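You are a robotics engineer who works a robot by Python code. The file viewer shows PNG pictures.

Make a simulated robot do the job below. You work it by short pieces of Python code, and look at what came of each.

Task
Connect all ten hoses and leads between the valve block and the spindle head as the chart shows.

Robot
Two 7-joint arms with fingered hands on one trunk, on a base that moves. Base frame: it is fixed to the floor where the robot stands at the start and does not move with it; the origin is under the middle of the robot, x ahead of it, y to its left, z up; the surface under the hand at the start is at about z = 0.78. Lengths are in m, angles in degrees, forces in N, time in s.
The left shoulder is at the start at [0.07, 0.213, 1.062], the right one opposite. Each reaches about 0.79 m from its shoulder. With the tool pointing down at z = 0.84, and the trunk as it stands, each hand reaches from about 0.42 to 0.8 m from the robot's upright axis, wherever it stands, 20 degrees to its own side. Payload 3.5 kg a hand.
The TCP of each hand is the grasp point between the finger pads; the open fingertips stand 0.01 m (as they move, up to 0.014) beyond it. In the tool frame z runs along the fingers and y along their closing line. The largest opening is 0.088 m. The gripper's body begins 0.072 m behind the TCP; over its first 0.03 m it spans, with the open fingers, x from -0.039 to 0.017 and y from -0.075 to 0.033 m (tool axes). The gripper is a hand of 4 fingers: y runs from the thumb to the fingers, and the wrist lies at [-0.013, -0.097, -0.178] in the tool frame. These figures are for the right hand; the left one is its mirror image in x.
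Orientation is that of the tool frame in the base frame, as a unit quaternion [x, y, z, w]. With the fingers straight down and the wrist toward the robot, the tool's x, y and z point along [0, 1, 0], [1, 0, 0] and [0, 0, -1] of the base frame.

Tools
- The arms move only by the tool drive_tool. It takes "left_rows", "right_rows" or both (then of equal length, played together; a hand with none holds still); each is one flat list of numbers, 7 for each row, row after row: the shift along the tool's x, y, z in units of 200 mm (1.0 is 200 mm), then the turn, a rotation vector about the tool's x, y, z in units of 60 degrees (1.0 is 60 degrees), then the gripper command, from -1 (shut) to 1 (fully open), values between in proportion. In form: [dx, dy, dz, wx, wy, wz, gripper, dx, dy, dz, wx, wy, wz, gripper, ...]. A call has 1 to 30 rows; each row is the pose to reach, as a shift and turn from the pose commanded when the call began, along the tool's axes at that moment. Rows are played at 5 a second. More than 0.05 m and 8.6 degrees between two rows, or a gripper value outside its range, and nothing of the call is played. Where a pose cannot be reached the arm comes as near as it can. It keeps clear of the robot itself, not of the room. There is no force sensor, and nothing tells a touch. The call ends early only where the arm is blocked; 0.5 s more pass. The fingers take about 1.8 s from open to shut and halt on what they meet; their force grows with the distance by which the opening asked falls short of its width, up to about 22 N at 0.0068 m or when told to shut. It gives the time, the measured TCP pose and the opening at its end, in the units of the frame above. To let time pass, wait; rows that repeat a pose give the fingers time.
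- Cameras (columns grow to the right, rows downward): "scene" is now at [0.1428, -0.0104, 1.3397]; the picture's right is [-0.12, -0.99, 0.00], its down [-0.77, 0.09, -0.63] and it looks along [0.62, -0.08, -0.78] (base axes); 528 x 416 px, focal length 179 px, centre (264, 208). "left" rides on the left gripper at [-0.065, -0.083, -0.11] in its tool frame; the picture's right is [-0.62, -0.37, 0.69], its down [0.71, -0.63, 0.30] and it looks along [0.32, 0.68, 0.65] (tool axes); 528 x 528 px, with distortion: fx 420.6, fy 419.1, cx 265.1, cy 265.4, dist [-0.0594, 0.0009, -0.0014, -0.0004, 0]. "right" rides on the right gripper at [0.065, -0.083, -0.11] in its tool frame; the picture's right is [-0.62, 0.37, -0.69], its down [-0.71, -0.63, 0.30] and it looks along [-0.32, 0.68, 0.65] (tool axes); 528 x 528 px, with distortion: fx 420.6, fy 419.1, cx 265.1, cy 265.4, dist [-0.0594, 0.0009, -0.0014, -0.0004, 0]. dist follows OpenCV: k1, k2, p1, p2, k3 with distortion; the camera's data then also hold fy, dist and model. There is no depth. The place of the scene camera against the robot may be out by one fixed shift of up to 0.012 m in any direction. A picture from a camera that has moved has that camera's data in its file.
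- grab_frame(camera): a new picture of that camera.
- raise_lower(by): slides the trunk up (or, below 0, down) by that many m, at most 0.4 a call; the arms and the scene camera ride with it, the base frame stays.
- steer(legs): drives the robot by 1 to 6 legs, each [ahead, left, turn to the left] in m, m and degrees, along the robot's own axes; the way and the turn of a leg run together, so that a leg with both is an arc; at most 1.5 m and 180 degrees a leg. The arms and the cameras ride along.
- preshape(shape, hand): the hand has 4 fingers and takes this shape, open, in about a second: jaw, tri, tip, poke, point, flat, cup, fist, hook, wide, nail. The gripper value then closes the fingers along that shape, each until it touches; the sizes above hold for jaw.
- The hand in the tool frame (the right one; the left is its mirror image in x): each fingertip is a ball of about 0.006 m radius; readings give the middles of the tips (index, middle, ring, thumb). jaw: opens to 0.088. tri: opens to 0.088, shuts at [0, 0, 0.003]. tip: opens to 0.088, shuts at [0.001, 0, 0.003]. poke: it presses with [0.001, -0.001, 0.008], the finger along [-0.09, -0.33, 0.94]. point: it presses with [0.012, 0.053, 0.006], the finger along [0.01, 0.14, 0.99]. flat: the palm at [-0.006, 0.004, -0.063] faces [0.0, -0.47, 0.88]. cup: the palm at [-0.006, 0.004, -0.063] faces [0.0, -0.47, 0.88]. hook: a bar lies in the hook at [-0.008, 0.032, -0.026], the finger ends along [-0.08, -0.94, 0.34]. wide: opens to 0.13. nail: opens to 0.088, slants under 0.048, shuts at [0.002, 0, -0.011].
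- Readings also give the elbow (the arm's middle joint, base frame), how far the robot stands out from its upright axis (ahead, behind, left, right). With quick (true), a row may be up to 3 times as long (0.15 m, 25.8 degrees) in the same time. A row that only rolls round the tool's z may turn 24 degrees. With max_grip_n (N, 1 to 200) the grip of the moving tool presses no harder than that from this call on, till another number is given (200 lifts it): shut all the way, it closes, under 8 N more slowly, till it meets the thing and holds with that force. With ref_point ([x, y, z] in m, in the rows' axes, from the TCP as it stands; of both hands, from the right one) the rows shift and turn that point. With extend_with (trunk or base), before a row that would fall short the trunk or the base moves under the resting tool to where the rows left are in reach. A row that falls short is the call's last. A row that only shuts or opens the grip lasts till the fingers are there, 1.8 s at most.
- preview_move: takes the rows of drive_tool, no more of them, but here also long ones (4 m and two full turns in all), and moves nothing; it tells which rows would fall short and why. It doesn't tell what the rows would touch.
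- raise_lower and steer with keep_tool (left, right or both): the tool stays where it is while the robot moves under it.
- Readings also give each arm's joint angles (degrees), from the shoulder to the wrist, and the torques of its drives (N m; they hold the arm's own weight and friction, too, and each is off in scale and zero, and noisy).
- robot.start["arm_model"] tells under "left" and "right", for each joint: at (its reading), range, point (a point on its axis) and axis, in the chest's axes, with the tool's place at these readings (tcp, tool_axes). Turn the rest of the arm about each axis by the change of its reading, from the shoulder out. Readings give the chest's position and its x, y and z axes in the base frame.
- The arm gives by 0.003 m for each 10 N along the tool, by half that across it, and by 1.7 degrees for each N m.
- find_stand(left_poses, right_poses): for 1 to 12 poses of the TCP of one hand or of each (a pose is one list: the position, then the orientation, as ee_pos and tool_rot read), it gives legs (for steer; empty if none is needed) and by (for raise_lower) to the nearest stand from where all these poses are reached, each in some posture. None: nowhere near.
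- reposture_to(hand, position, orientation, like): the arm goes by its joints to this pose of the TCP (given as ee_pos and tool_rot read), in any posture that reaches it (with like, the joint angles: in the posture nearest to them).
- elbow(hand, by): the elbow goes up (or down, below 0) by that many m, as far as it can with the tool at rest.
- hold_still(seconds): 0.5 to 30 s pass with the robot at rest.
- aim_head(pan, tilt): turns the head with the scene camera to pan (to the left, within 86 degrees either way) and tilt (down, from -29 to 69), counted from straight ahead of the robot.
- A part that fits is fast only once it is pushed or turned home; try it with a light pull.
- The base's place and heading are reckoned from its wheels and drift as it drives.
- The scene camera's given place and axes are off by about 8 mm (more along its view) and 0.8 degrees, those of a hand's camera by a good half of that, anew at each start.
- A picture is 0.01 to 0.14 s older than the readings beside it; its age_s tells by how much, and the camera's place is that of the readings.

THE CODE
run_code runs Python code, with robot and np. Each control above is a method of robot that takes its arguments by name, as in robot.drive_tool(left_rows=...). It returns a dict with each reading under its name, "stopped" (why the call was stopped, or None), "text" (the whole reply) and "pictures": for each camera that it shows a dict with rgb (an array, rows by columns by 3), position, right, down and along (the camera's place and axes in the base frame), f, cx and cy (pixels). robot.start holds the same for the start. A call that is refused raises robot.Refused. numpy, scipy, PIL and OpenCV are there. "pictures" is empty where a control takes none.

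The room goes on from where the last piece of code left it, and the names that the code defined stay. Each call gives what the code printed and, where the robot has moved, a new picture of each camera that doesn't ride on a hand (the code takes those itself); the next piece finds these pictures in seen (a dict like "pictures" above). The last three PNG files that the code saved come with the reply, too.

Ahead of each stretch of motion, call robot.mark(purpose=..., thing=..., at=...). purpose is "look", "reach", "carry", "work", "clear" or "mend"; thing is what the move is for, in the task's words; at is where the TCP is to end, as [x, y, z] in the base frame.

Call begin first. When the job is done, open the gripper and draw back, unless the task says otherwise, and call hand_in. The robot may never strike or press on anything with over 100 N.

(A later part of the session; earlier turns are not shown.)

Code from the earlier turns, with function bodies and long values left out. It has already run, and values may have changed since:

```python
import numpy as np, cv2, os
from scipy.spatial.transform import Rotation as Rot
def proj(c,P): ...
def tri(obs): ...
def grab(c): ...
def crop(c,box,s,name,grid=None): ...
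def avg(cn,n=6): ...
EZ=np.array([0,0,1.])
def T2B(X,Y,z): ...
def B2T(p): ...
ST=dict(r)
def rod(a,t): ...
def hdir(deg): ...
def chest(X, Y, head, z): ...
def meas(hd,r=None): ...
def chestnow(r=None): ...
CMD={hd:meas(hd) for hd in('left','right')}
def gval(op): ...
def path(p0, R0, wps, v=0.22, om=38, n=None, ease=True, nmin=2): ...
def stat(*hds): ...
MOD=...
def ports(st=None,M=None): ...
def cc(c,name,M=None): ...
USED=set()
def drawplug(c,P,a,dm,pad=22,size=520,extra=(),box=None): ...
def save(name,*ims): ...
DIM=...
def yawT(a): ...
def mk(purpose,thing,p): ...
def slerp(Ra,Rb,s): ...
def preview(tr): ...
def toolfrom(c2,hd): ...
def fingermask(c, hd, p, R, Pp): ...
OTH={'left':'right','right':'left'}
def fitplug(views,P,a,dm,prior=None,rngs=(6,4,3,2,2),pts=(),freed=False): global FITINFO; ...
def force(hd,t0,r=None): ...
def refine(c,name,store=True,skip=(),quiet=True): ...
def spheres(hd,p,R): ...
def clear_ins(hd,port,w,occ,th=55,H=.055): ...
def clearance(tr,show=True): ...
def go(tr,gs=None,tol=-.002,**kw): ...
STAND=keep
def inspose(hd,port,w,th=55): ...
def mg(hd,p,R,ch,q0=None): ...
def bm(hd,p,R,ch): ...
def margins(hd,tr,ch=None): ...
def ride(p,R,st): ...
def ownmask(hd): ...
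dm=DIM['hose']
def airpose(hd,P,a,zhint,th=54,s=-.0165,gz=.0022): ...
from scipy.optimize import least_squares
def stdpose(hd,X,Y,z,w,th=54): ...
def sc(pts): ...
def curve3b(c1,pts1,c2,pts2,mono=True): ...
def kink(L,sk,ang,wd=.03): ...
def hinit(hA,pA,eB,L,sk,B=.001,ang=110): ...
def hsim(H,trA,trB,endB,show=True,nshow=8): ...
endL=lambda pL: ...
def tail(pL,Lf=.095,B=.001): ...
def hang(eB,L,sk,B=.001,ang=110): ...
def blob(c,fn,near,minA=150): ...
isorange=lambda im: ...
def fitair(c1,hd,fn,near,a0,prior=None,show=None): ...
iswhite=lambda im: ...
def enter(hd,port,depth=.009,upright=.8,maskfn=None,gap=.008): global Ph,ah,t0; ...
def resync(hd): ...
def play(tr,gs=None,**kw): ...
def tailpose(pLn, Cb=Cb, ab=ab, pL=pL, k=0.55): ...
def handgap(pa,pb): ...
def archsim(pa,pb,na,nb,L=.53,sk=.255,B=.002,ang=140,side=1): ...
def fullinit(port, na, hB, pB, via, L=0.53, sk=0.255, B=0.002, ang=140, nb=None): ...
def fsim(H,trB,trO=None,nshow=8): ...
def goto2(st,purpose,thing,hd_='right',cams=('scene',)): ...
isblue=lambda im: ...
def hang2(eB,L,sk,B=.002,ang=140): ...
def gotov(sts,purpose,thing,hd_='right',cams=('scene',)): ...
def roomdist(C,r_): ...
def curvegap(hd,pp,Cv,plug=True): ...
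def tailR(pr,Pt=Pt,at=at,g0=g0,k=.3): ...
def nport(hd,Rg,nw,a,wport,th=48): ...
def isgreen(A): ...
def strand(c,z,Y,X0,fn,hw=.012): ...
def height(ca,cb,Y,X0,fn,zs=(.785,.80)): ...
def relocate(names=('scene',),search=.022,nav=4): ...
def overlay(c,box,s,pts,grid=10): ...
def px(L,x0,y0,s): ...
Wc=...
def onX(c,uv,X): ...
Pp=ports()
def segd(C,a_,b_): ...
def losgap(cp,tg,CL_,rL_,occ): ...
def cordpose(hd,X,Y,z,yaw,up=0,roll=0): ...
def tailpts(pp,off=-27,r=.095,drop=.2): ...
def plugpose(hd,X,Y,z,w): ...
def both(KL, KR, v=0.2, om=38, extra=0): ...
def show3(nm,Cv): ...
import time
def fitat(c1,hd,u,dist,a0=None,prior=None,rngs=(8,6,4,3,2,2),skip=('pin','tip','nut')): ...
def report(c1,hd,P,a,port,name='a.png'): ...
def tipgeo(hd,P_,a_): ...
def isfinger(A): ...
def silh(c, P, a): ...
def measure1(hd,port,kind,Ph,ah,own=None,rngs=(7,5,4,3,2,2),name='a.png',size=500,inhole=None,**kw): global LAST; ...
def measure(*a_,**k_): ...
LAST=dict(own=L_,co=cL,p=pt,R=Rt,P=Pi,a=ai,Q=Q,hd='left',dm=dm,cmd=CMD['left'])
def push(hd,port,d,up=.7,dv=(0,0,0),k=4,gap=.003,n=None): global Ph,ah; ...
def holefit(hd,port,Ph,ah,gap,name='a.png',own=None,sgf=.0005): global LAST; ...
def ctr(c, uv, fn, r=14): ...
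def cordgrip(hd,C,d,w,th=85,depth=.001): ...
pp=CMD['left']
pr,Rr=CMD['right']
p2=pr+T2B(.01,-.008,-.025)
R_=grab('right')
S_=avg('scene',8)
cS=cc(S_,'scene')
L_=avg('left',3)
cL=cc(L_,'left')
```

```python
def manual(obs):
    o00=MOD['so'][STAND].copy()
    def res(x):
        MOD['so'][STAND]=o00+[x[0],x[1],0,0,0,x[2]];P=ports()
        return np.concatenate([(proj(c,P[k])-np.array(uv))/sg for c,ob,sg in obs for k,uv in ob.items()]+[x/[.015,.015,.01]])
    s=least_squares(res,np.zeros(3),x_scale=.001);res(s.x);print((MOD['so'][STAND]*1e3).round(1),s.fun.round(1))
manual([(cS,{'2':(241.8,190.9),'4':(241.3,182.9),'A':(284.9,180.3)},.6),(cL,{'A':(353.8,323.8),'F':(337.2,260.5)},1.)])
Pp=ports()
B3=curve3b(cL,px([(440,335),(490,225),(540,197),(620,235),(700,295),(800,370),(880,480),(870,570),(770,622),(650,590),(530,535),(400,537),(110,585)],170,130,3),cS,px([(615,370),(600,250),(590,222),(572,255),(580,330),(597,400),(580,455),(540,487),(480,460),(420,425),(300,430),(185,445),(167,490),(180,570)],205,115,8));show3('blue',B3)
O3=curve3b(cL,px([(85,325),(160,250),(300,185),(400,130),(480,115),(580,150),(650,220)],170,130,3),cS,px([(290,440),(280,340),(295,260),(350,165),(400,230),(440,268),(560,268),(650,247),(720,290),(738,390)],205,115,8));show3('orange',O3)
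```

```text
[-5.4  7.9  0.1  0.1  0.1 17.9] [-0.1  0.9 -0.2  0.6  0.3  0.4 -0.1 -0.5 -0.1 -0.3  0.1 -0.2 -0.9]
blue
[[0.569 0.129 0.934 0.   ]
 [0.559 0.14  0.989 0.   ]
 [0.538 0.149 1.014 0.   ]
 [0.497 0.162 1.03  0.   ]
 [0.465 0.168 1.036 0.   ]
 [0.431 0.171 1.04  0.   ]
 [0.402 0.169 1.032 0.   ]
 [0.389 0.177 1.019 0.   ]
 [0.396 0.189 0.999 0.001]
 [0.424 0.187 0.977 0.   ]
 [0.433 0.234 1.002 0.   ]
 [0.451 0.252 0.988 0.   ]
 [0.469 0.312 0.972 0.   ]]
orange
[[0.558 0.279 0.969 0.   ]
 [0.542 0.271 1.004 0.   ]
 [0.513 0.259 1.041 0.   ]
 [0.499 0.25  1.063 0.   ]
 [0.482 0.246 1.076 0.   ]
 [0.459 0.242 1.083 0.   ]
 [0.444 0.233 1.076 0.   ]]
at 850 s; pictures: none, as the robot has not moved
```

```python
pl,Rl=CMD['left'];ch=chestnow()
Cb,e=tri([(cL,(217,503)),(cS,(213.8,191.7))]);print(B2T(Cb).round(3),e,B2T(Cb-pl).round(3),yawT(Rl[:,2]))
tipoff=Cb-pl-[0,0,.032]
def leftfor(tip,dyaw):
    M=Rot.from_euler('z',np.radians(dyaw)).as_matrix();return tip-M@tipoff,M@Rl
for dy in (0,-8,-16,-24):
    pp=leftfor(Pp['4']-[0,0,.004],dy)
    print(dy,B2T(pp[0]).round(3),mg('left',*pp,ch),{k:round(v*1e3) for k,v in roomdist(*spheres('left',*pp)).items() if v<.06},[round(handgap(pp,(lambda q:(q[0]+[0,0,.011],q[1]))(inspose('right','4',w,52)))*1e3) for w in (30,40,50,60)])
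print([round(clear_ins('right','4',w,['1','5','6'],th=52)*1e3) for w in (30,40,50,60)])
```

```text
[0.367 0.355 0.981] [np.float64(0.0009587773170261789), np.float64(0.000958777317026096)] [-0.013  0.013 -0.085] -100.60770945541549
0 [0.536 0.274 0.972] 46 {'plugs': 60} [33, 35, 34, 35]
-8 [0.534 0.272 0.972] 42 {'plugs': 59} [35, 34, 35, 33]
-16 [0.532 0.271 0.972] 21 {'plugs': 59} [34, 35, 33, 29]
-24 [0.53  0.269 0.972] -99 {'plugs': 59} [34, 34, 30, 27]
[22, 18, 15, 12]
at 850 s; pictures: none, as the robot has not moved
```

```python
pr,Rr=CMD['right'];a_t=(Cb-pl)/np.linalg.norm(Cb-pl);ax=np.cross(a_t,-EZ);Rl2=rod(ax/np.linalg.norm(ax),np.arcsin(np.linalg.norm(ax)))@Rl
pRo=stdpose('right',.405,.272,.935,38,52)
KL=[(pl,Rl),(T2B(.385,.345,1.09),Rl),(T2B(.42,.325,1.135),slerp(Rl,Rl2,.5)),(T2B(.49,.293,1.135),Rl2),(T2B(.497,.29,1.03),Rl2)]
KR=[(pr,Rr),(pr-Rr[:,2]*.04,Rr),(T2B(.35,.21,1.12),slerp(Rr,pRo[1],.4)),(T2B(.35,.245,1.0),slerp(Rr,pRo[1],.85)),pRo]
trL,trR=both(KL,KR,v=[.1,.12,.2,.2,.13])
clearance({'left':trL,'right':trR});print(margins('left',trL),margins('right',trR),preview({'left':trL,'right':trR}))
OBST={'white':Wc[5:,:3],'orange':O3[:,:3],'blue':B3[:,:3]}
for k,Cv in OBST.items():print(k,[curvegap('right',l,Cv,plug=False) for l in trR],[curvegap('left',l,Cv,plug=False) for l in trL])
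th_=Rl.T@tipoff
print('tail-R',[curvegap('right',r_,np.array([l[0],l[0]+l[1]@th_]),plug=False) for l,r_ in zip(trL,trR)])
print('tip',[tuple(B2T(l[0]+l[1]@th_).round(2)) for l in trL[::2]])
```

```text
rows 21 near: {}
[37, 38, 40, 42, 43, 45, 46, 48, 49, 51, 52, 53, 54, 54, 55, 55, 56, 58, 60, 59, 59] [41, 42, 40, 34, 28, 23, 18, 14, 12, 9, 8, 7, 7, 8, 10, 12, 14, 15, 15, 15, 14] True
white [209, 223, 232, 229, 222, 213, 203, 193, 182, 172, 159, 142, 126, 111, 97, 86, 74, 59, 45, 38, 36] [163, 170, 179, 184, 189, 192, 194, 195, 192, 188, 184, 180, 175, 173, 171, 170, 158, 133, 100, 75, 66]
orange [75, 91, 105, 108, 108, 106, 99, 91, 84, 77, 72, 70, 69, 72, 77, 85, 91, 92, 94, 98, 100] [101, 100, 101, 100, 98, 96, 92, 88, 84, 78, 73, 69, 66, 64, 63, 62, 53, 40, 24, 15, 12]
blue [124, 135, 142, 137, 130, 121, 112, 103, 95, 84, 71, 59, 48, 39, 31, 29, 27, 21, 18, 22, 21] [104, 112, 122, 129, 135, 140, 144, 145, 144, 142, 141, 141, 139, 138, 138, 138, 128, 106, 75, 51, 41]
tail-R [104, 113, 119, 117, 113, 110, 109, 109, 111, 112, 112, 113, 116, 121, 125, 127, 122, 109, 92, 79, 73]
tip [(np.float64(0.37), np.float64(0.36), np.float64(0.95)), (np.float64(0.37), np.float64(0.36), np.float64(0.98)), (np.float64(0.39), np.float64(0.35), np.float64(1.0)), (np.float64(0.4), np.float64(0.34), np.float64(1.01)), (np.float64(0.42), np.float64(0.33), np.float64(1.02)), (np.float64(0.44), np.float64(0.32), np.float64(1.02)), (np.float64(0.47), np.float64(0.3), np.float64(1.02)), (np.float64(0.49), np.float64(0.29), np.float64(1.02)), (np.float64(0.5), np.float64(0.29), np.float64(1.01)), (np.float64(0.5), np.float64(0.29), np.float64(0.95)), (np.float64(0.5), np.float64(0.29), np.float64(0.91))]
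at 850 s; pictures: scene
```

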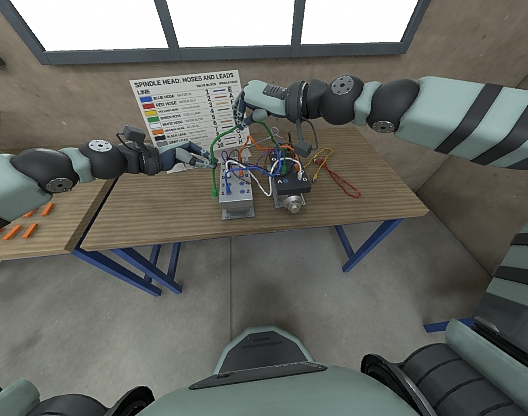

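```python
KR[2]=(T2B(.362,.21,1.12),KR[2][1]);KR[3]=(T2B(.362,.245,1.0),KR[3][1])
trL,trR=both(KL,KR,v=[.1,.12,.2,.2,.13])
mk('carry','green hose to port 4',KL[-1][0]);go({'left':trL[:1]*2+trL,'right':trR[:1]*2+trR},{'right':[gval(.03)]});stat()
time.sleep(.8)
L_=avg('left',2);R_=avg('right',2);S_=avg('scene',3);save('a.png',L_['rgb'],R_['rgb'],crop(S_,(190,70,340,240),3.1,None,grid=20))
```

```text
rows 23 near: {}
left T [0.4972 0.2917 1.0297] err mm [ 0.2  1.7 -0.3] deg 0.22 open 0.0 q [106.2, 36.7, 62.0, 79.2, -10.0, -19.5, -3.9] elb [0.18 0.63 1.12]
right T [0.4053 0.2714 0.936 ] err mm [ 0.3 -0.6  1. ] deg 0.25 open 0.0288 q [133.1, -9.6, 51.3, 111.8, 67.1, 26.5, 100.1] elb [0.15 0.12 1.25]
at 856 s; pictures: scene, a.png
```

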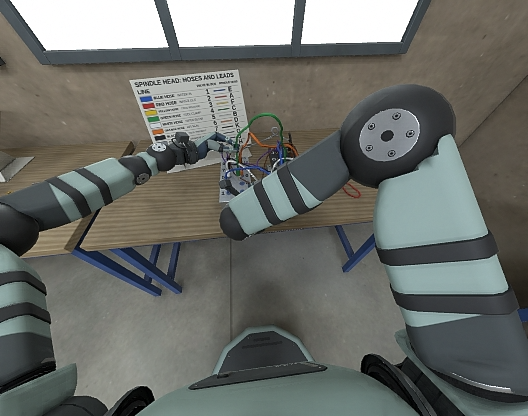

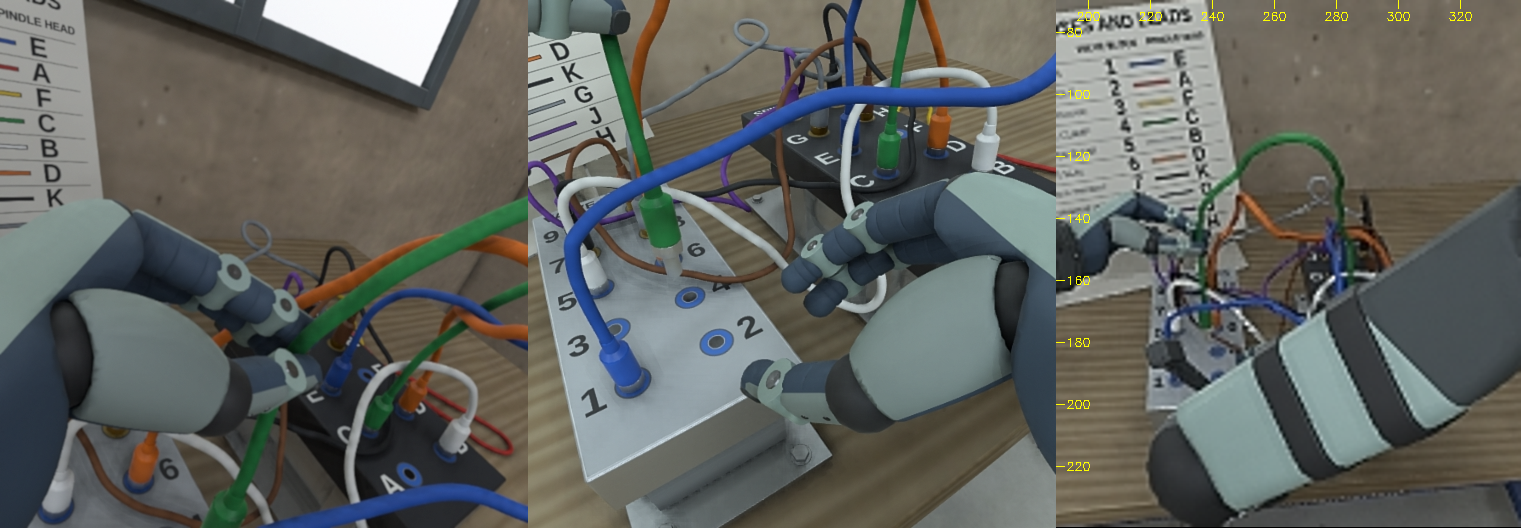

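```python
cR=refine(R_,'right',False);cL=refine(L_,'left',False);Q=ports()['4']
Cb,e=tri([(cR,(131,219)),(cL,(219,512))]);print(B2T(Cb-Q).round(4),e)
def hangfit(P0,a0,cA,cB,port,pts=(),name='a.png',rngs=(7,5,4,3,2,2),sp=.004,maskA=None,maskB=None):
    P,a=fitplug([(cA,maskA,[]),(cB,maskB,['pin','tip','nut'])],P0,a0,dm,lambda P,a:np.r_[(P-P0)/sp,(a-a0)/.12],rngs=rngs,pts=pts);Q=ports()[port]
    print('P-Q',(B2T(P-Q)*1e3).round(1),'tilt',np.degrees(B2T(a)[:2]).round(1),'tip-Q',(B2T(P+a*dm[0]-Q)*1e3).round(1),FITINFO)
    if name:save(name,drawplug(cA,P,a,dm,30,528,extra=[Q]),drawplug(cB,P,a,dm,30,528,extra=[Q]))
    return P,a
P,a=hangfit(Cb-[0,0,.0165],-EZ,cR,cL,'4')
for k,col in (('C','green'),('D','orange'),('B','white'),('E','blue'),('1','blue')):
    CUR=col;Qk=ports()[k];Pk,ak=fitplug([(c,None,['pin','tip']) for c in (cR,cL) if 0<proj(c,Qk)[0]<528 and 0<proj(c,Qk)[1]<528],Qk+[0,0,.001],-EZ,dm,lambda P,a:np.r_[(P-Qk)[:2]/.0005,(P[2]-Qk[2])/.004,(a+EZ)/.04],rngs=(4,3,2,2));print(k,round((Pk[2]-Qk[2])*1e3,1),FITINFO)
CUR='green'
Br=curve3b(cR,[(75,230),(100,255),(130,270),(165,279),(210,280),(240,274),(258,255)],cL,[(78,430),(85,465),(100,495),(125,512),(160,524),(200,530)]);show3('brown',Br)
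save('b.png',crop(R_,(290,60,490,200),5,None,grid=20))
```

```text
r:2,4 0.7mm/0.1px l:A,F 0.8mm/0.2px [-0.0292  0.0054  0.0817] [np.float64(0.0005748566083164364), np.float64(0.0005748566083164364)]
P-Q [-34.1   7.   66.5] tilt [-1.8  3.5] tip-Q [-34.6   8.   51. ] [51, 28]
C 1.5 [49, 44]
D 0.8 [47, 46]
B 1.2 [43, 47]
E 0.8 [40, 48]
1 0.9 [49]
brown
[[0.594 0.32  0.885 0.   ]
 [0.518 0.312 0.911 0.   ]
 [0.525 0.299 0.889 0.   ]
 [0.524 0.281 0.872 0.   ]
 [0.531 0.254 0.845 0.005]
 [0.539 0.236 0.828 0.014]
 [0.529 0.233 0.847 0.023]]
at 856 s; pictures: a.png, b.png
```

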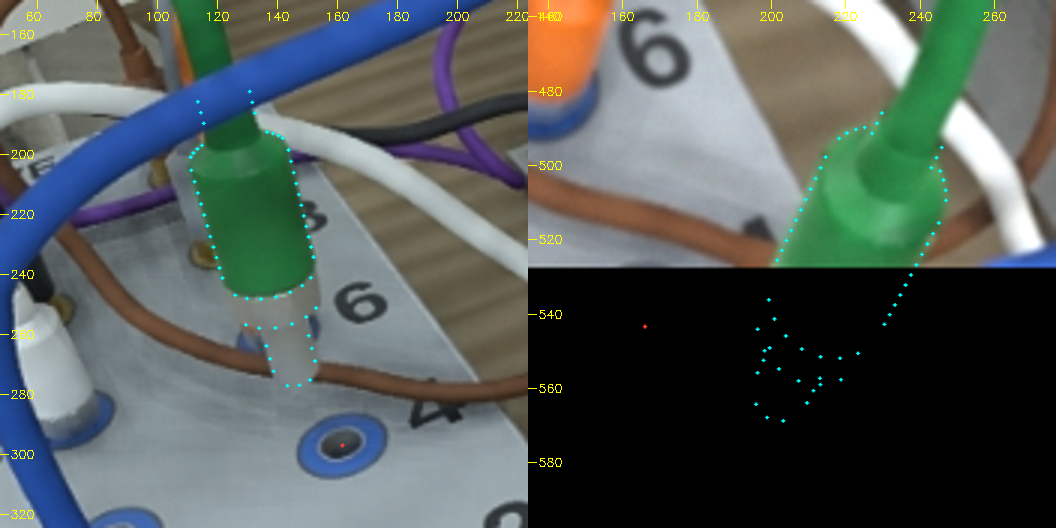

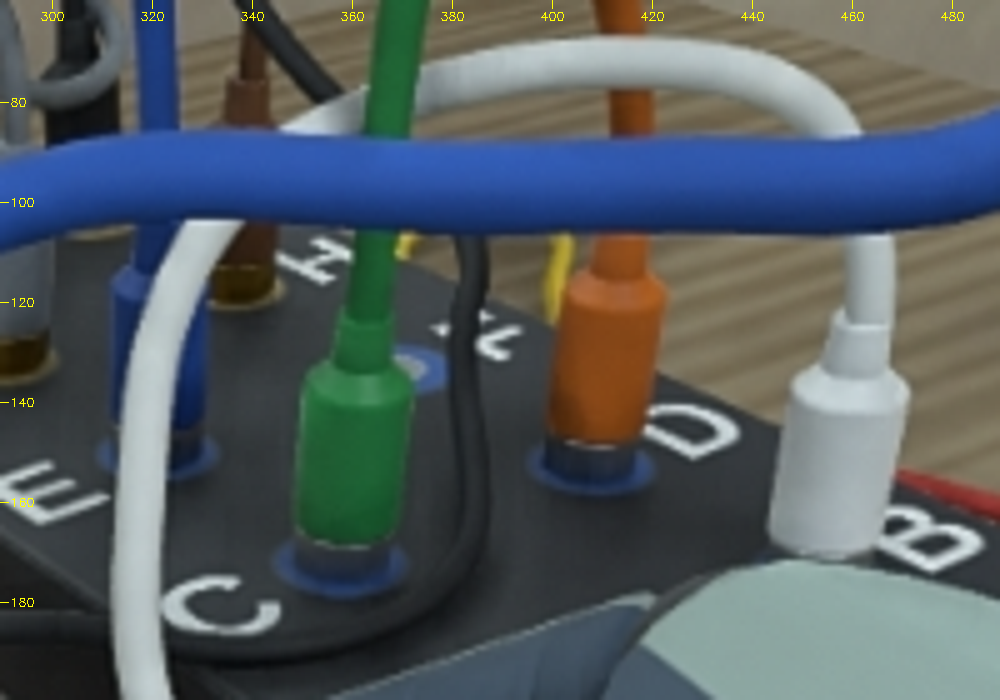

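```python
Br=curve3b(cL,[(85,465),(100,490),(135,506),(160,513),(180,520),(198,526),(245,519),(262,508),(272,485)],cR,[(60,205),(75,230),(90,249),(110,263),(130,270),(160,276),(190,279),(220,278),(245,271),(258,250),(255,200),(250,150)])
print(np.array([np.r_[B2T(v[:3]-Q),v[3]] for v in Br]).round(4)*1e3)
Wh=curve3b(cL,[(75,425),(120,412),(170,425),(215,455),(250,490),(265,520)],cR,[(35,215),(40,190),(70,182),(130,187),(180,205),(230,243),(265,275),(300,305)]);print(np.array([np.r_[B2T(v[:3]-Q),v[3]] for v in Wh]).round(4)*1e3)
save('a.png',crop(L_,(40,390,300,528),4,None,grid=20))
```

```text
[[ 56.9  30.6  14.1   1.8]
 [ 29.5  30.4  30.3   2.9]
 [ 16.5  16.5  22.7   0. ]
 [ 13.8  -0.1   9.4   0. ]
 [  6.2 -10.1   7.6   0. ]
 [ -1.  -18.8   7.1   0. ]
 [ -5.2 -54.1  -2.8   0.1]
 [ -6.2 -64.5   4.6   0.1]
 [  0.9 -73.6  14.7   0. ]]
[[ 45.4  45.5  67.4   0.1]
 [ 41.2  24.9  75.    0.1]
 [ 30.2  -0.2  68.5   0.1]
 [  5.  -15.5  68.1   0. ]
 [-25.5 -14.   82.1   0. ]
 [ -8.1 -72.2 -12.    0. ]]
at 856 s; pictures: a.png
```

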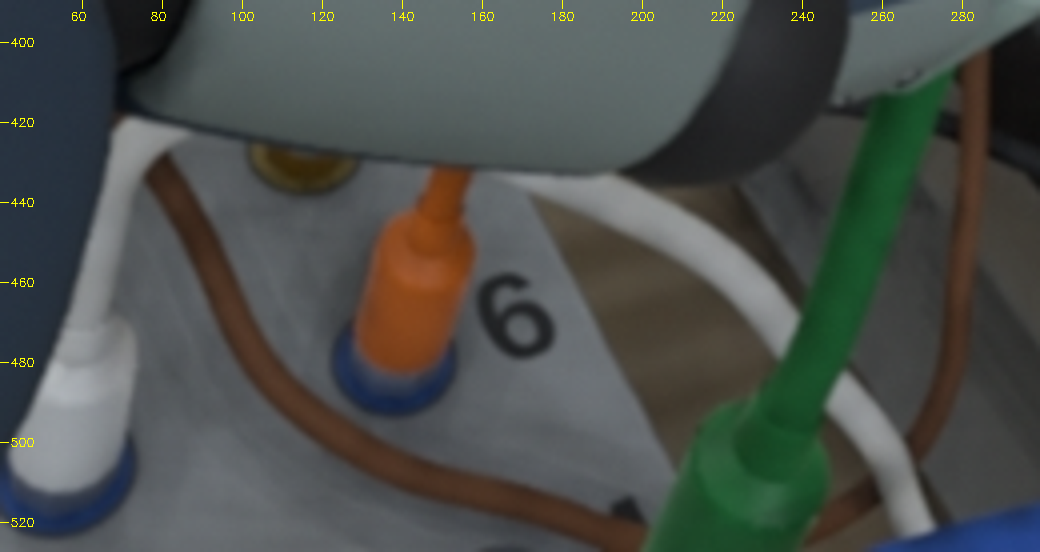

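```python
def steerhang(hd,P,a,Q,tips,upright=1.,v=.06):
    p0,R0_=CMD[hd];ax=np.cross(a,-EZ);dR=rod(ax/max(np.linalg.norm(ax),1e-9),upright*np.arcsin(np.linalg.norm(ax)));tip=P+a*dm[0]
    W=[(Q+T2B(*t)+dR@(p0-tip),dR@R0_) for t in tips];return path(p0,R0_,W,v=v),Q+T2B(*tips[-1])-dR@a*dm[0],dR@a
tr,Pe,ae=steerhang('left',P,a,Q,[(-.018,.004,.016),(0,0,.006)])
mk('carry','green hose to port 4',tr[-1][0]);go({'left':tr});time.sleep(.5)
R_=avg('right',2);L_=avg('left',2);cR=refine(R_,'right',False);cL=refine(L_,'left',False)
P,a=hangfit(Pe,ae,cR,cL,'4')
```

```text
rows 7 near: {}
r:2,3,4 1.7mm/0.3px l:A,F 1.1mm/0.1px P-Q [-2.7  2.  21.6] tilt [-0.9  0.6] tip-Q [-3.   2.1  6.1] [56, 26]
at 858 s; pictures: scene, a.png
```

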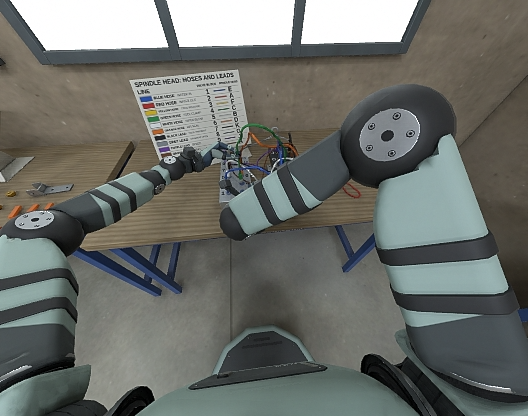

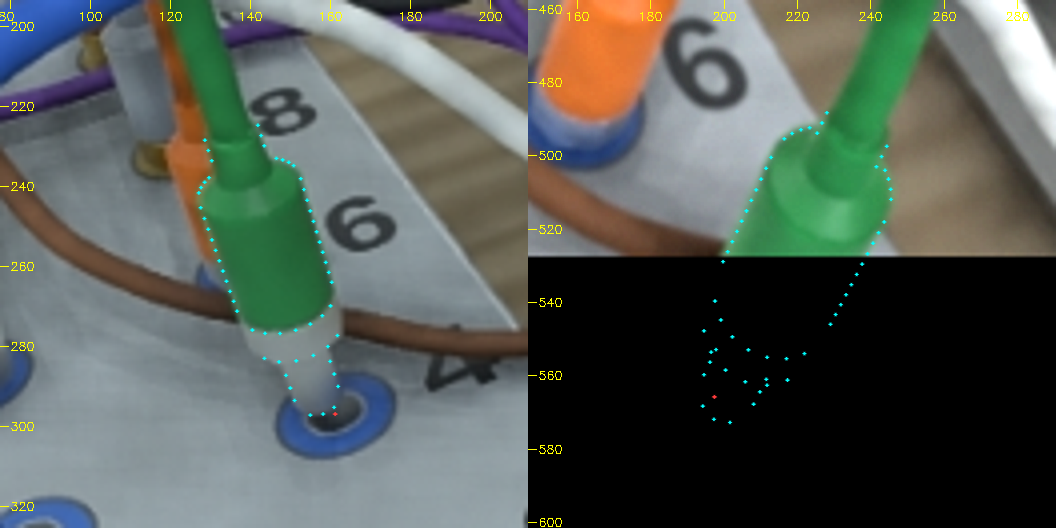

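```python
t0=np.array(ST['left_joint torques'])
tr,Pe,ae=steerhang('left',P,a,Q,[(.0003,-.0002,.004),(.0003,-.0002,-.0065)],v=.02)
mk('work','green hose into port 4',tr[-1][0]);go({'left':tr});print(force('left',t0))
R_=avg('right',2);L_=avg('left',2);cR=refine(R_,'right',False);cL=refine(L_,'left',False)
P,a=hangfit(Pe+[0,0,.002],ae,cR,cL,'4')
```

```text
rows 6 near: {}
[ 0.2 -0.5  3.2]
r:2,4 0.6mm/0.1px l:A,F 1.5mm/0.1px P-Q [-1.5  0.5 12.1] tilt [-0.2  1. ] tip-Q [-1.5  0.8 -3.4] [54, 22]
at 859 s; pictures: scene, a.png
```

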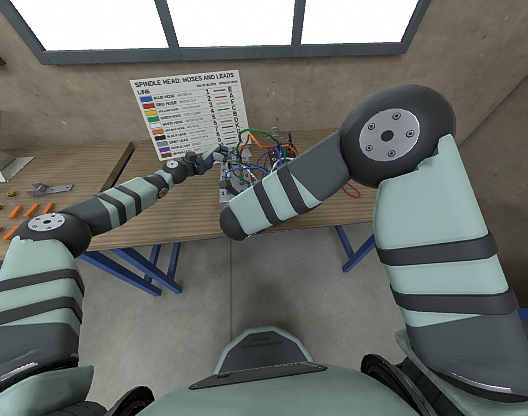

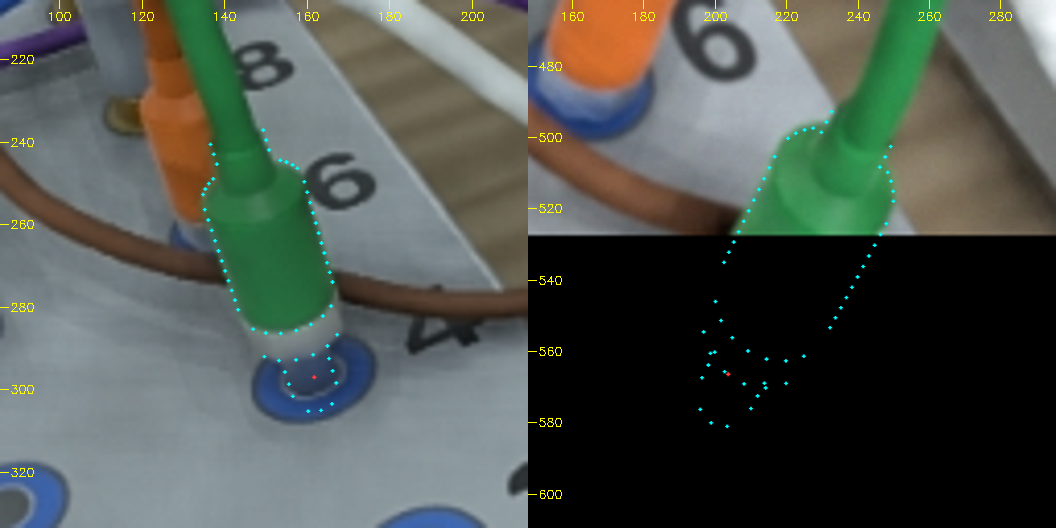

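```python
def togrip(hd,c,port,w,th=50,gap=.011,s=-.019,gz=.003):
    Q=ports()[port];pt,Rt=toolfrom(c,hd);p0,R0_=CMD[hd];pg,Rg=airpose(hd,Q+[0,0,gap],-EZ,hdir(w),th=th,s=s,gz=gz);return p0+(pg-pt),Rg@Rt.T@R0_
def standfit(hd,port,gap=.011,others=(),name='a.png'):
    own=avg(hd,2);c=refine(own,hd,False);Q=ports()[port]
    V=[(c,ownmask(hd),['pin','tip','nut'])]+[(refine(grab(o),o,False),None,['pin','tip','nut']) for o in others]
    P,a=fitplug(V,Q+[0,0,gap],-EZ,dm,lambda P_,a_:np.r_[(P_+a_*(Q[2]-P_[2])/a_[2]-Q)[:2]/.0004,(P_[2]-Q[2]-gap)/.002,(a_+EZ)/.1],rngs=(10,8,6,4,3,2,2));report(c,hd,P,a,port,None)
    save(name,drawplug(c,P,a,dm,30,528,extra=[Q]),own['rgb']);return P,a,c
pg=togrip('right',cR,'4',38)
tr=path(*CMD['right'],[(pg[0]+T2B(-.06,-.008,.014),pg[1]),(pg[0]+T2B(-.018,-.009,.003),pg[1]),pg],v=.08)
print([round(handgap(CMD['left'],pp)*1e3) for pp in tr])
mk('reach','green hose plug in port 4',pg[0]);go({'right':tr},{'right':[gval(.028)]*(len(tr)-2)+[gval(.025),gval(.022)]});stat('right')
P,a,cR=standfit('right','4')
```

```text
[82, 76, 69, 63, 58, 55, 55, 54, 45, 37, 34]
rows 11 near: {'r-valve': (17, 10), 'r-plugs': (17, 10)}
right T [0.5221 0.2862 0.8906] err mm [ 0.2 -0.3 -0.3] deg 0.27 open 0.0215 q [118.1, -13.0, 40.3, 78.4, 49.9, 21.2, 74.4] elb [0.19 0.13 1.18]
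r:2 2.0mm/0.0px P-Q [ 0.  -0.9 10.5] tilt [-0.9  3.3] tip-Q [-0.2  0.  -4.9] [9]
index s -24.0 e 5.7 y 12.7 r 14.0
middle s -13.0 e -4.4 y 16.2 r 16.8
thumb s -18.2 e -0.1 y -15.6 r 15.6
at 862 s; pictures: scene, a.png
```

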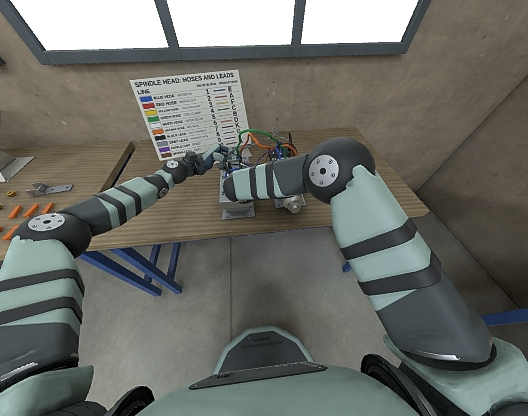

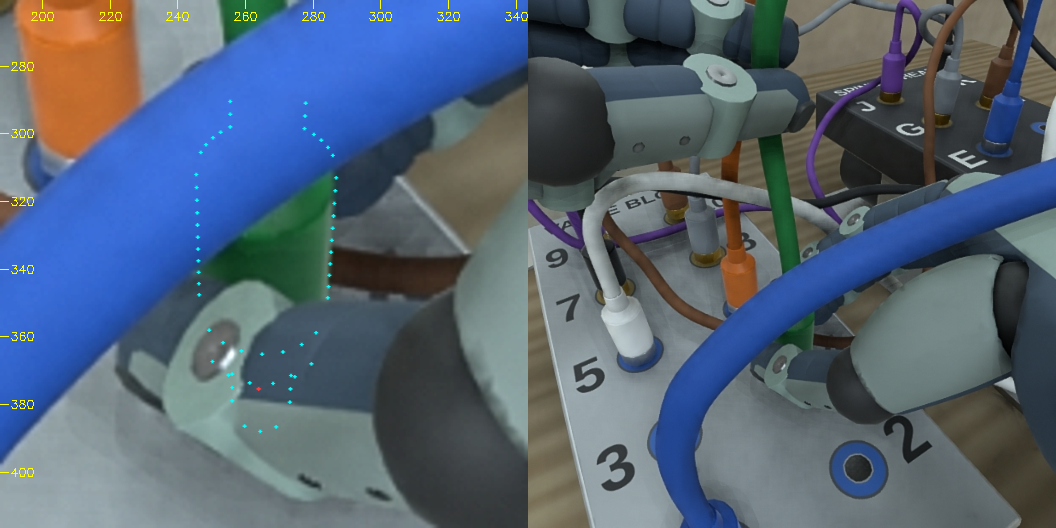

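```python
def fit2(hd,port,gap,name='a.png',masks=None):
    global LAST
    own=avg(hd,2);ob=avg(OTH[hd],2);co=refine(own,hd,False);cb=refine(ob,OTH[hd],False);p,R=toolfrom(co,hd);Q=ports()[port]
    def fing(P,a):
        s_,e_,y_=tipgeo(hd,R.T@(P-p),R.T@a);r_=np.hypot(e_,y_);return np.r_[((r_[0]+r_[1])/2-r_[2]-.0008)/.001]
    P,a=fitplug([(co,ownmask(hd),['pin','tip','nut']),(cb,fingermask(cb,hd,p,R,Q+[0,0,gap+.018]),['pin','tip'])],Q+[0,0,gap],-EZ,dm,lambda P,a:np.r_[(P+a*(Q[2]-P[2])/a[2]-Q)[:2]/.0004,(P[2]-Q[2]-gap)/.005,(a+EZ)/.05,fing(P,a)],rngs=(8,6,4,3,2,2))
    LAST=dict(own=own,obs=ob,co=co,cb=cb,p=p,R=R,P=P,a=a,Q=Q,hd=hd,dm=dm,cmd=CMD[hd]);report(co,hd,P,a,port,None);print('give',(B2T(p-CMD[hd][0])*1e3).round(1),'tcp over port',round((p[2]-Q[2])*1e3,1))
    save(name,drawplug(co,P,a,dm,30,528,extra=[Q]),drawplug(cb,P,a,dm,30,528,extra=[Q]));return R.T@(P-p),R.T@a
def down(hd,port,d,k=4,dv=(0,0,0),extra=None,gs=None,**kw):
    p0,R0_=CMD[hd];tr={hd:[(p0+(i+1)/k*(T2B(*dv)-[0,0,d]),R0_) for i in range(k)]};tr.update(extra or {})
    mk('work',CUR+' hose home in port '+port,tr[hd][-1][0]);r=play(tr,gs,**kw);print('F',force(hd,t0),r[hd+'_opening'])
p0,R0_=CMD['right'];mk('work','green hose home in port 4',p0)
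play({'right':[(p0,R0_)]*3},{'right':[gval(.018),gval(.014),-1]},max_grip_n=7)
play({'right':[(p0,R0_)]*2},{'right':[-1]},max_grip_n=17);print(ST['right_opening']);t0=np.array(ST['right_joint torques'])
down('right','4',.0125,extra={'left':[CMD['left']]*4},gs={'left':[gval(.016)]})
Ph,ah=fit2('right','4',.006)
```

```text
0.0099
F [-0.6  0.5 11.7] 0.008
r:2 0.8mm/0.0px l:A,F 2.9mm/0.1px P-Q [ 0.4 -0.8  7.6] tilt [-2.1  4.8] tip-Q [-0.2  0.5 -7.8] [15, 24]
index s -20.5 e 5.9 y 7.1 r 9.3
middle s -10.6 e -3.6 y 9.1 r 9.8
thumb s -16.4 e 1.6 y -10.3 r 10.5
give [ 1.6 -1.8  6.2] tcp over port 25.1
at 866 s; pictures: scene, a.png
```

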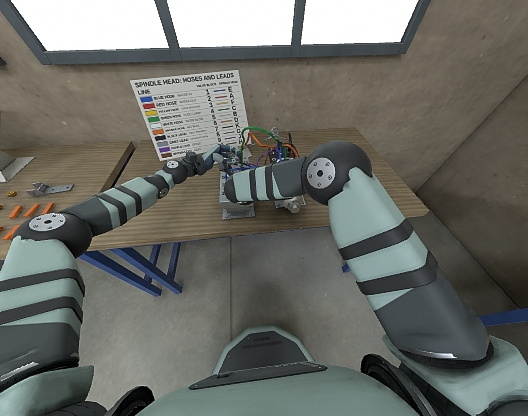

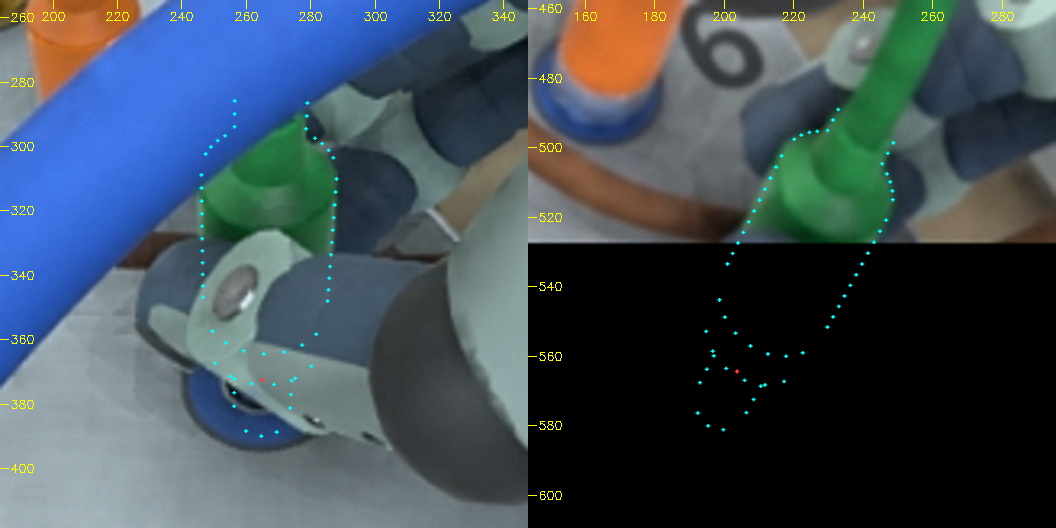

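```python
down('right','4',.0105,dv=(-.0008,.0018,0));Ph,ah=fit2('right','4',.001)
```

```text
F [-1.5 -1.3 17.9] 0.008
r:2 0.5mm/0.0px l:A,F 3.3mm/0.1px P-Q [ 0.1 -0.1  1.4] tilt [-1.3  3. ] tip-Q [ -0.3   0.8 -14.1] [22, 17]
index s -19.8 e 5.6 y 7.5 r 9.3
middle s -9.5 e -5.2 y 9.0 r 10.4
thumb s -17.0 e 3.8 y -10.4 r 11.0
give [ 1.7 -2.7  9.8] tcp over port 18.3
at 867 s; pictures: scene, a.png
```

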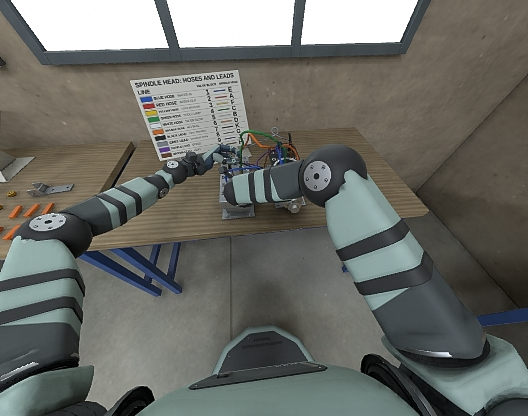

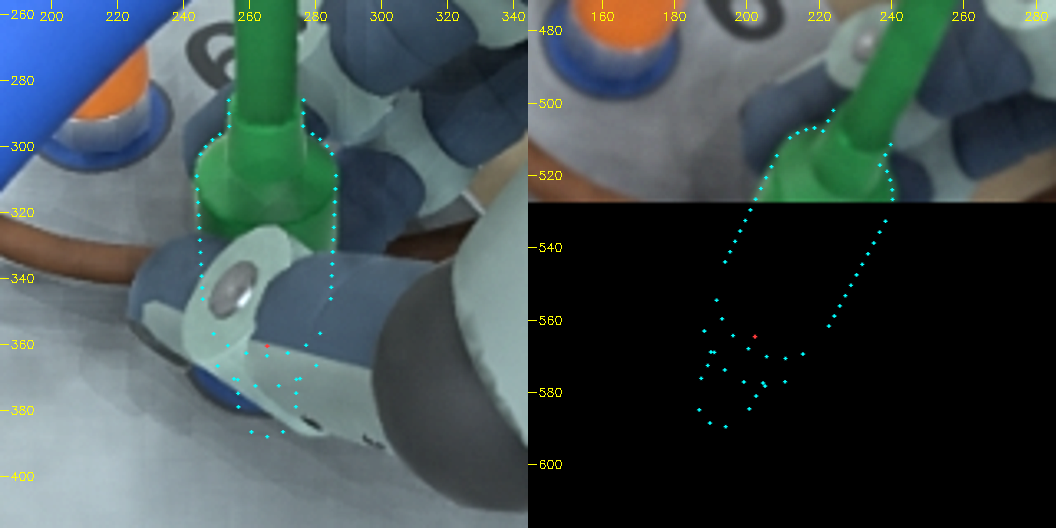

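```python
def pull(hd,port,up=.0045):
    p1,R1_=CMD[hd];pm=meas(hd)[0];p2=(p1+pm)/2;p2[2]=pm[2]+.0015+up;mk('work',CUR+' hose in port '+port+', light pull',p2)
    r=play({hd:path(p1,R1_,[(p2,R1_)],n=3)});print('pull F',force(hd,t0),r[hd+'_opening'])
pull('right','4');Ph,ah=fit2('right','4',.001)
```

```text
pull F [ 0.1 -0.6 -9.3] 0.0074
r:2 0.8mm/0.0px l:A,F 2.7mm/0.1px P-Q [-0.4  0.2  3.7] tilt [2.4 1.2] tip-Q [  0.3   0.5 -11.8] [23, 5]
index s -22.4 e 7.1 y 7.4 r 10.3
middle s -12.2 e -3.3 y 8.5 r 9.1
thumb s -18.4 e 2.1 y -10.8 r 11.0
give [ 0.2  0.1 -0.6] tcp over port 24.2
at 868 s; pictures: scene, a.png
```

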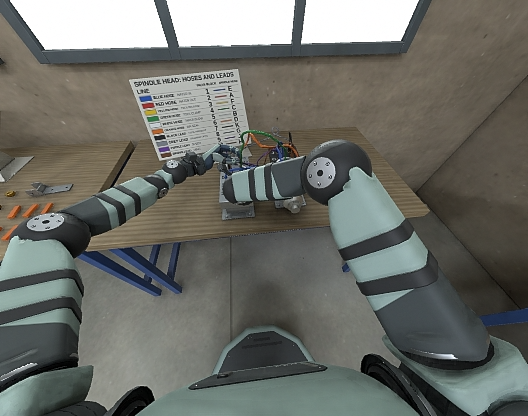

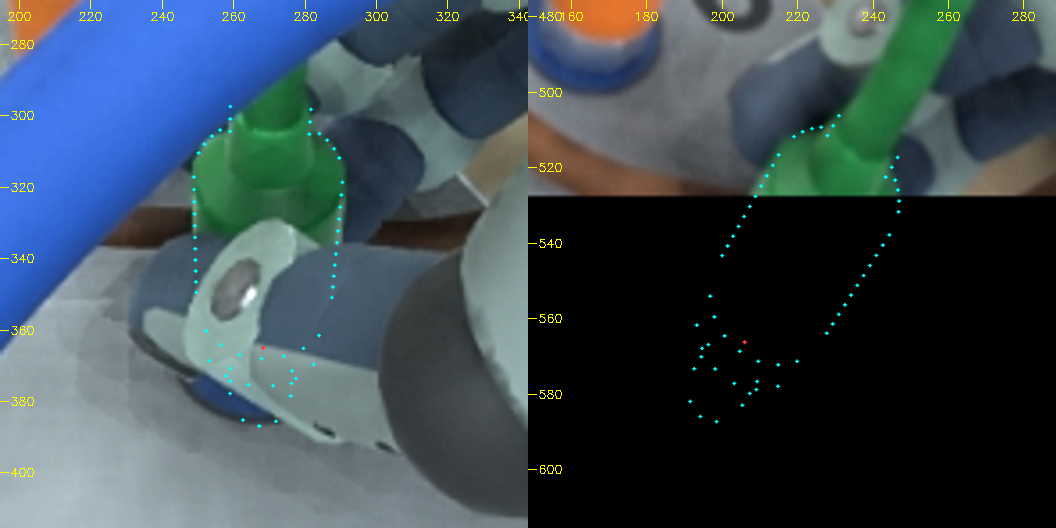

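```python
p1,R1_=CMD['right'];p1=p1-[0,0,.003];pq=(pRo[0]+T2B(.025,.004,-.012),pRo[1])
tr=[(p1,R1_)]*2+path(p1,R1_,[(p1+T2B(-.02,-.009,.008),R1_),(p1+T2B(-.06,-.008,.026),R1_),pq],v=.12)
mk('clear','green plug in port 4',pq[0]);play({'right':tr},{'right':[gval(.026)]});stat('right')
R_=avg('right',3);cR=refine(R_,'right',False);Q=ports()['4']
def seats(V,ks,show=None):
    global CUR
    cur=CUR;col={'1':'blue','E':'blue','2':'red','A':'red','3':'yellow','F':'yellow','4':'green','C':'green','5':'white','B':'white','6':'orange','D':'orange','7':'black','K':'black','8':'grey','G':'grey','9':'purple','J':'purple','10':'brown','H':'brown'};ims=[]
    for k in ks:
        CUR=col[k];d_=DIM['hose'] if k in '123456ABCDEF' and k!='10' else DIM['lead'];Qk=ports()[k];Vk=[c for c in V if (Qk-c['position'])@c['along']>0 and 0<proj(c,Qk)[0]<528 and 0<proj(c,Qk)[1]<528]
        if not Vk:continue
        Pk,ak=fitplug([(c,None,['pin','tip']) for c in Vk],Qk+[0,0,.001],-EZ,d_,lambda P,a:np.r_[(P-Qk)[:2]/.0004,(P[2]-Qk[2])/.004,(a+EZ)/.04],rngs=(5,4,3,2,2));print(k,'gap',round((Pk[2]-Qk[2])*1e3,1),'tilt',np.degrees(B2T(ak)[:2]).round(1),FITINFO)
        ims+=[drawplug(c,Pk,ak,d_,14,330,extra=[Qk]) for c in Vk[:1]]
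    CUR=cur
    if show:save(show,*ims)
seats([cR],['4','5','6','1'],'a.png');save('b.png',R_['rgb'])
```

```text
right T [0.4293 0.2759 0.9242] err mm [-0.7 -0.1  1.2] deg 0.23 open 0.0269 q [129.6, -10.0, 48.9, 105.2, 63.6, 27.0, 94.4] elb [0.16 0.12 1.23]
r:2,3,4 0.6mm/0.2px 4 gap 1.7 tilt [0.8 1.2] [49]
5 gap 0.6 tilt [-0.1  1.1] [27]
6 gap 0.8 tilt [0.9 1.2] [49]
1 gap 1.1 tilt [ 0.5 -0.3] [49]
at 871 s; pictures: scene, a.png, b.png
```

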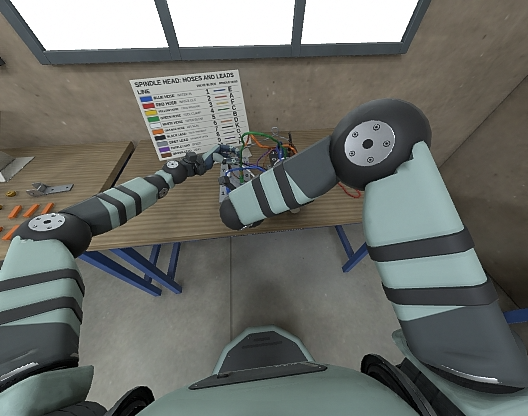

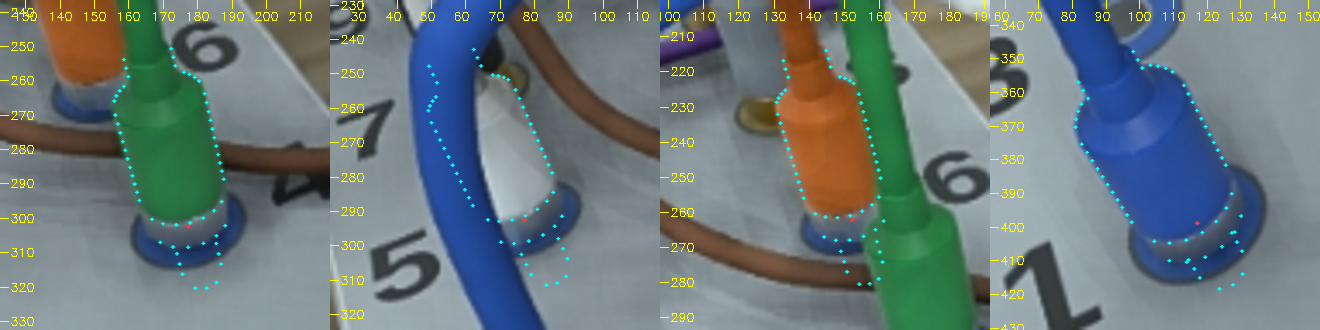

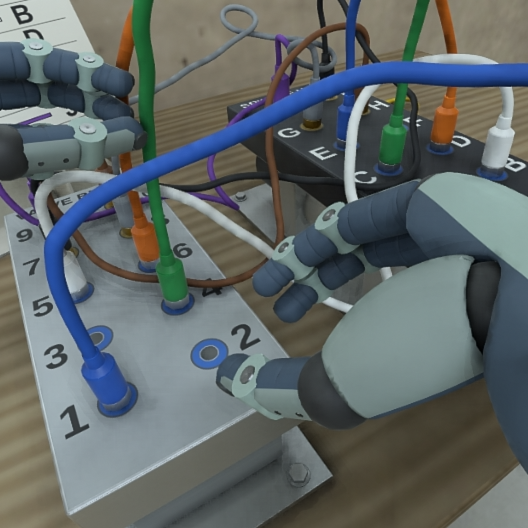

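```python
USED.add('4');R_=avg('right',8);cR=dict(cR,rgb=R_['rgb'])
def seatview(c,k,ppm=14000,H=.05,Wd=.016):
    # the picture unrolled on an upright plane through the port's axis
    Qk=ports()[k];v=Qk-c['position'];v[2]=0;v/=np.linalg.norm(v);n=np.cross(v,EZ)
    zs=np.arange(H,-.012,-1/ppm);xs=np.arange(-Wd,Wd,1/ppm);P_=Qk+zs[:,None,None]*EZ+xs[None,:,None]*n
    uv=proj(c,P_.reshape(-1,3)).reshape(len(zs),len(xs),2).astype(np.float32);A=cv2.remap(c['rgb'],uv[...,0],uv[...,1],cv2.INTER_CUBIC)
    d=Qk-c['position'];tn=-d[2]/np.hypot(*d[:2])
    for z in (.001+.006,.001+.0275):
        j=int((H-(z-.0072*tn*(1 if z<.02 else 1)))*ppm);cv2.line(A,(len(xs)//2-25,j),(len(xs)//2+25,j),(255,0,0),1)
    j=int((H+.008*tn)*ppm);cv2.line(A,(len(xs)//2-25,j),(len(xs)//2+25,j),(255,255,0),1)
    cv2.putText(A,k,(5,25),0,.8,(255,255,0),2);return A
save('a.png',*[seatview(cR,k,ppm=9000) for k in ('4','6','1','C','D','B')])
```

```text
at 871 s; pictures: a.png
```

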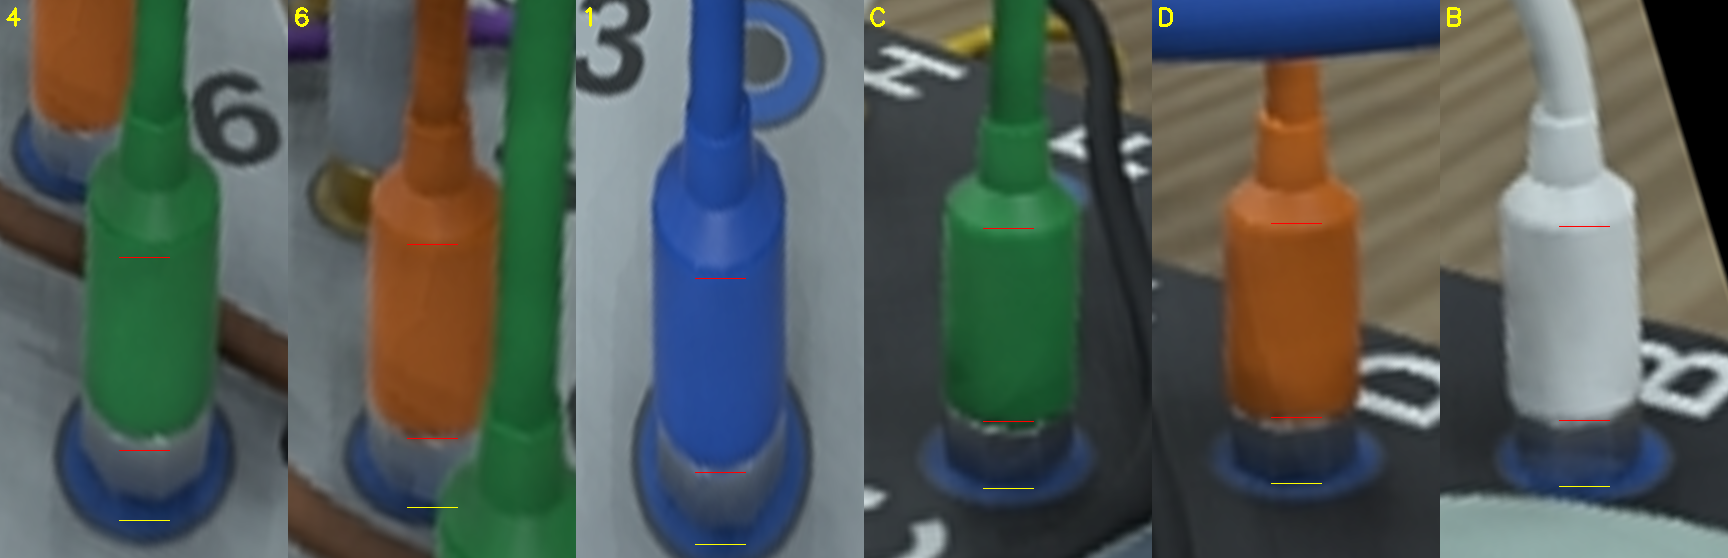

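```python
pg=togrip('right',cR,'4',38,th=50,gap=.0025,s=-.0215)
tr=path(*CMD['right'],[(pg[0]+T2B(-.06,-.008,.016),pg[1]),(pg[0]+T2B(-.018,-.009,.004),pg[1]),pg],v=.09)
mk('mend','green hose plug in port 4',pg[0]);go({'right':tr},{'right':[gval(.027)]*(len(tr)-2)+[gval(.024),gval(.021)]});stat('right')
P,a,cR=standfit('right','4',gap=.0025)
```

```text
rows 8 near: {'r-valve': (13, 7), 'r-plugs': (5, 6)}
right T [0.5218 0.2849 0.8865] err mm [ 0.1 -0.8  0.2] deg 0.22 open 0.0215 q [117.5, -13.0, 40.0, 78.6, 49.7, 22.5, 75.1] elb [0.19 0.13 1.17]
r:2 0.8mm/0.0px P-Q [-0.6 -0.1  5.5] tilt [ 5.  -0.5] tip-Q [ 0.7 -0.2 -9.9] [25]
index s -23.1 e 7.3 y 17.6 r 19.0
middle s -12.1 e -3.0 y 17.4 r 17.7
thumb s -19.8 e 1.5 y -12.5 r 12.6
at 873 s; pictures: scene, a.png
```

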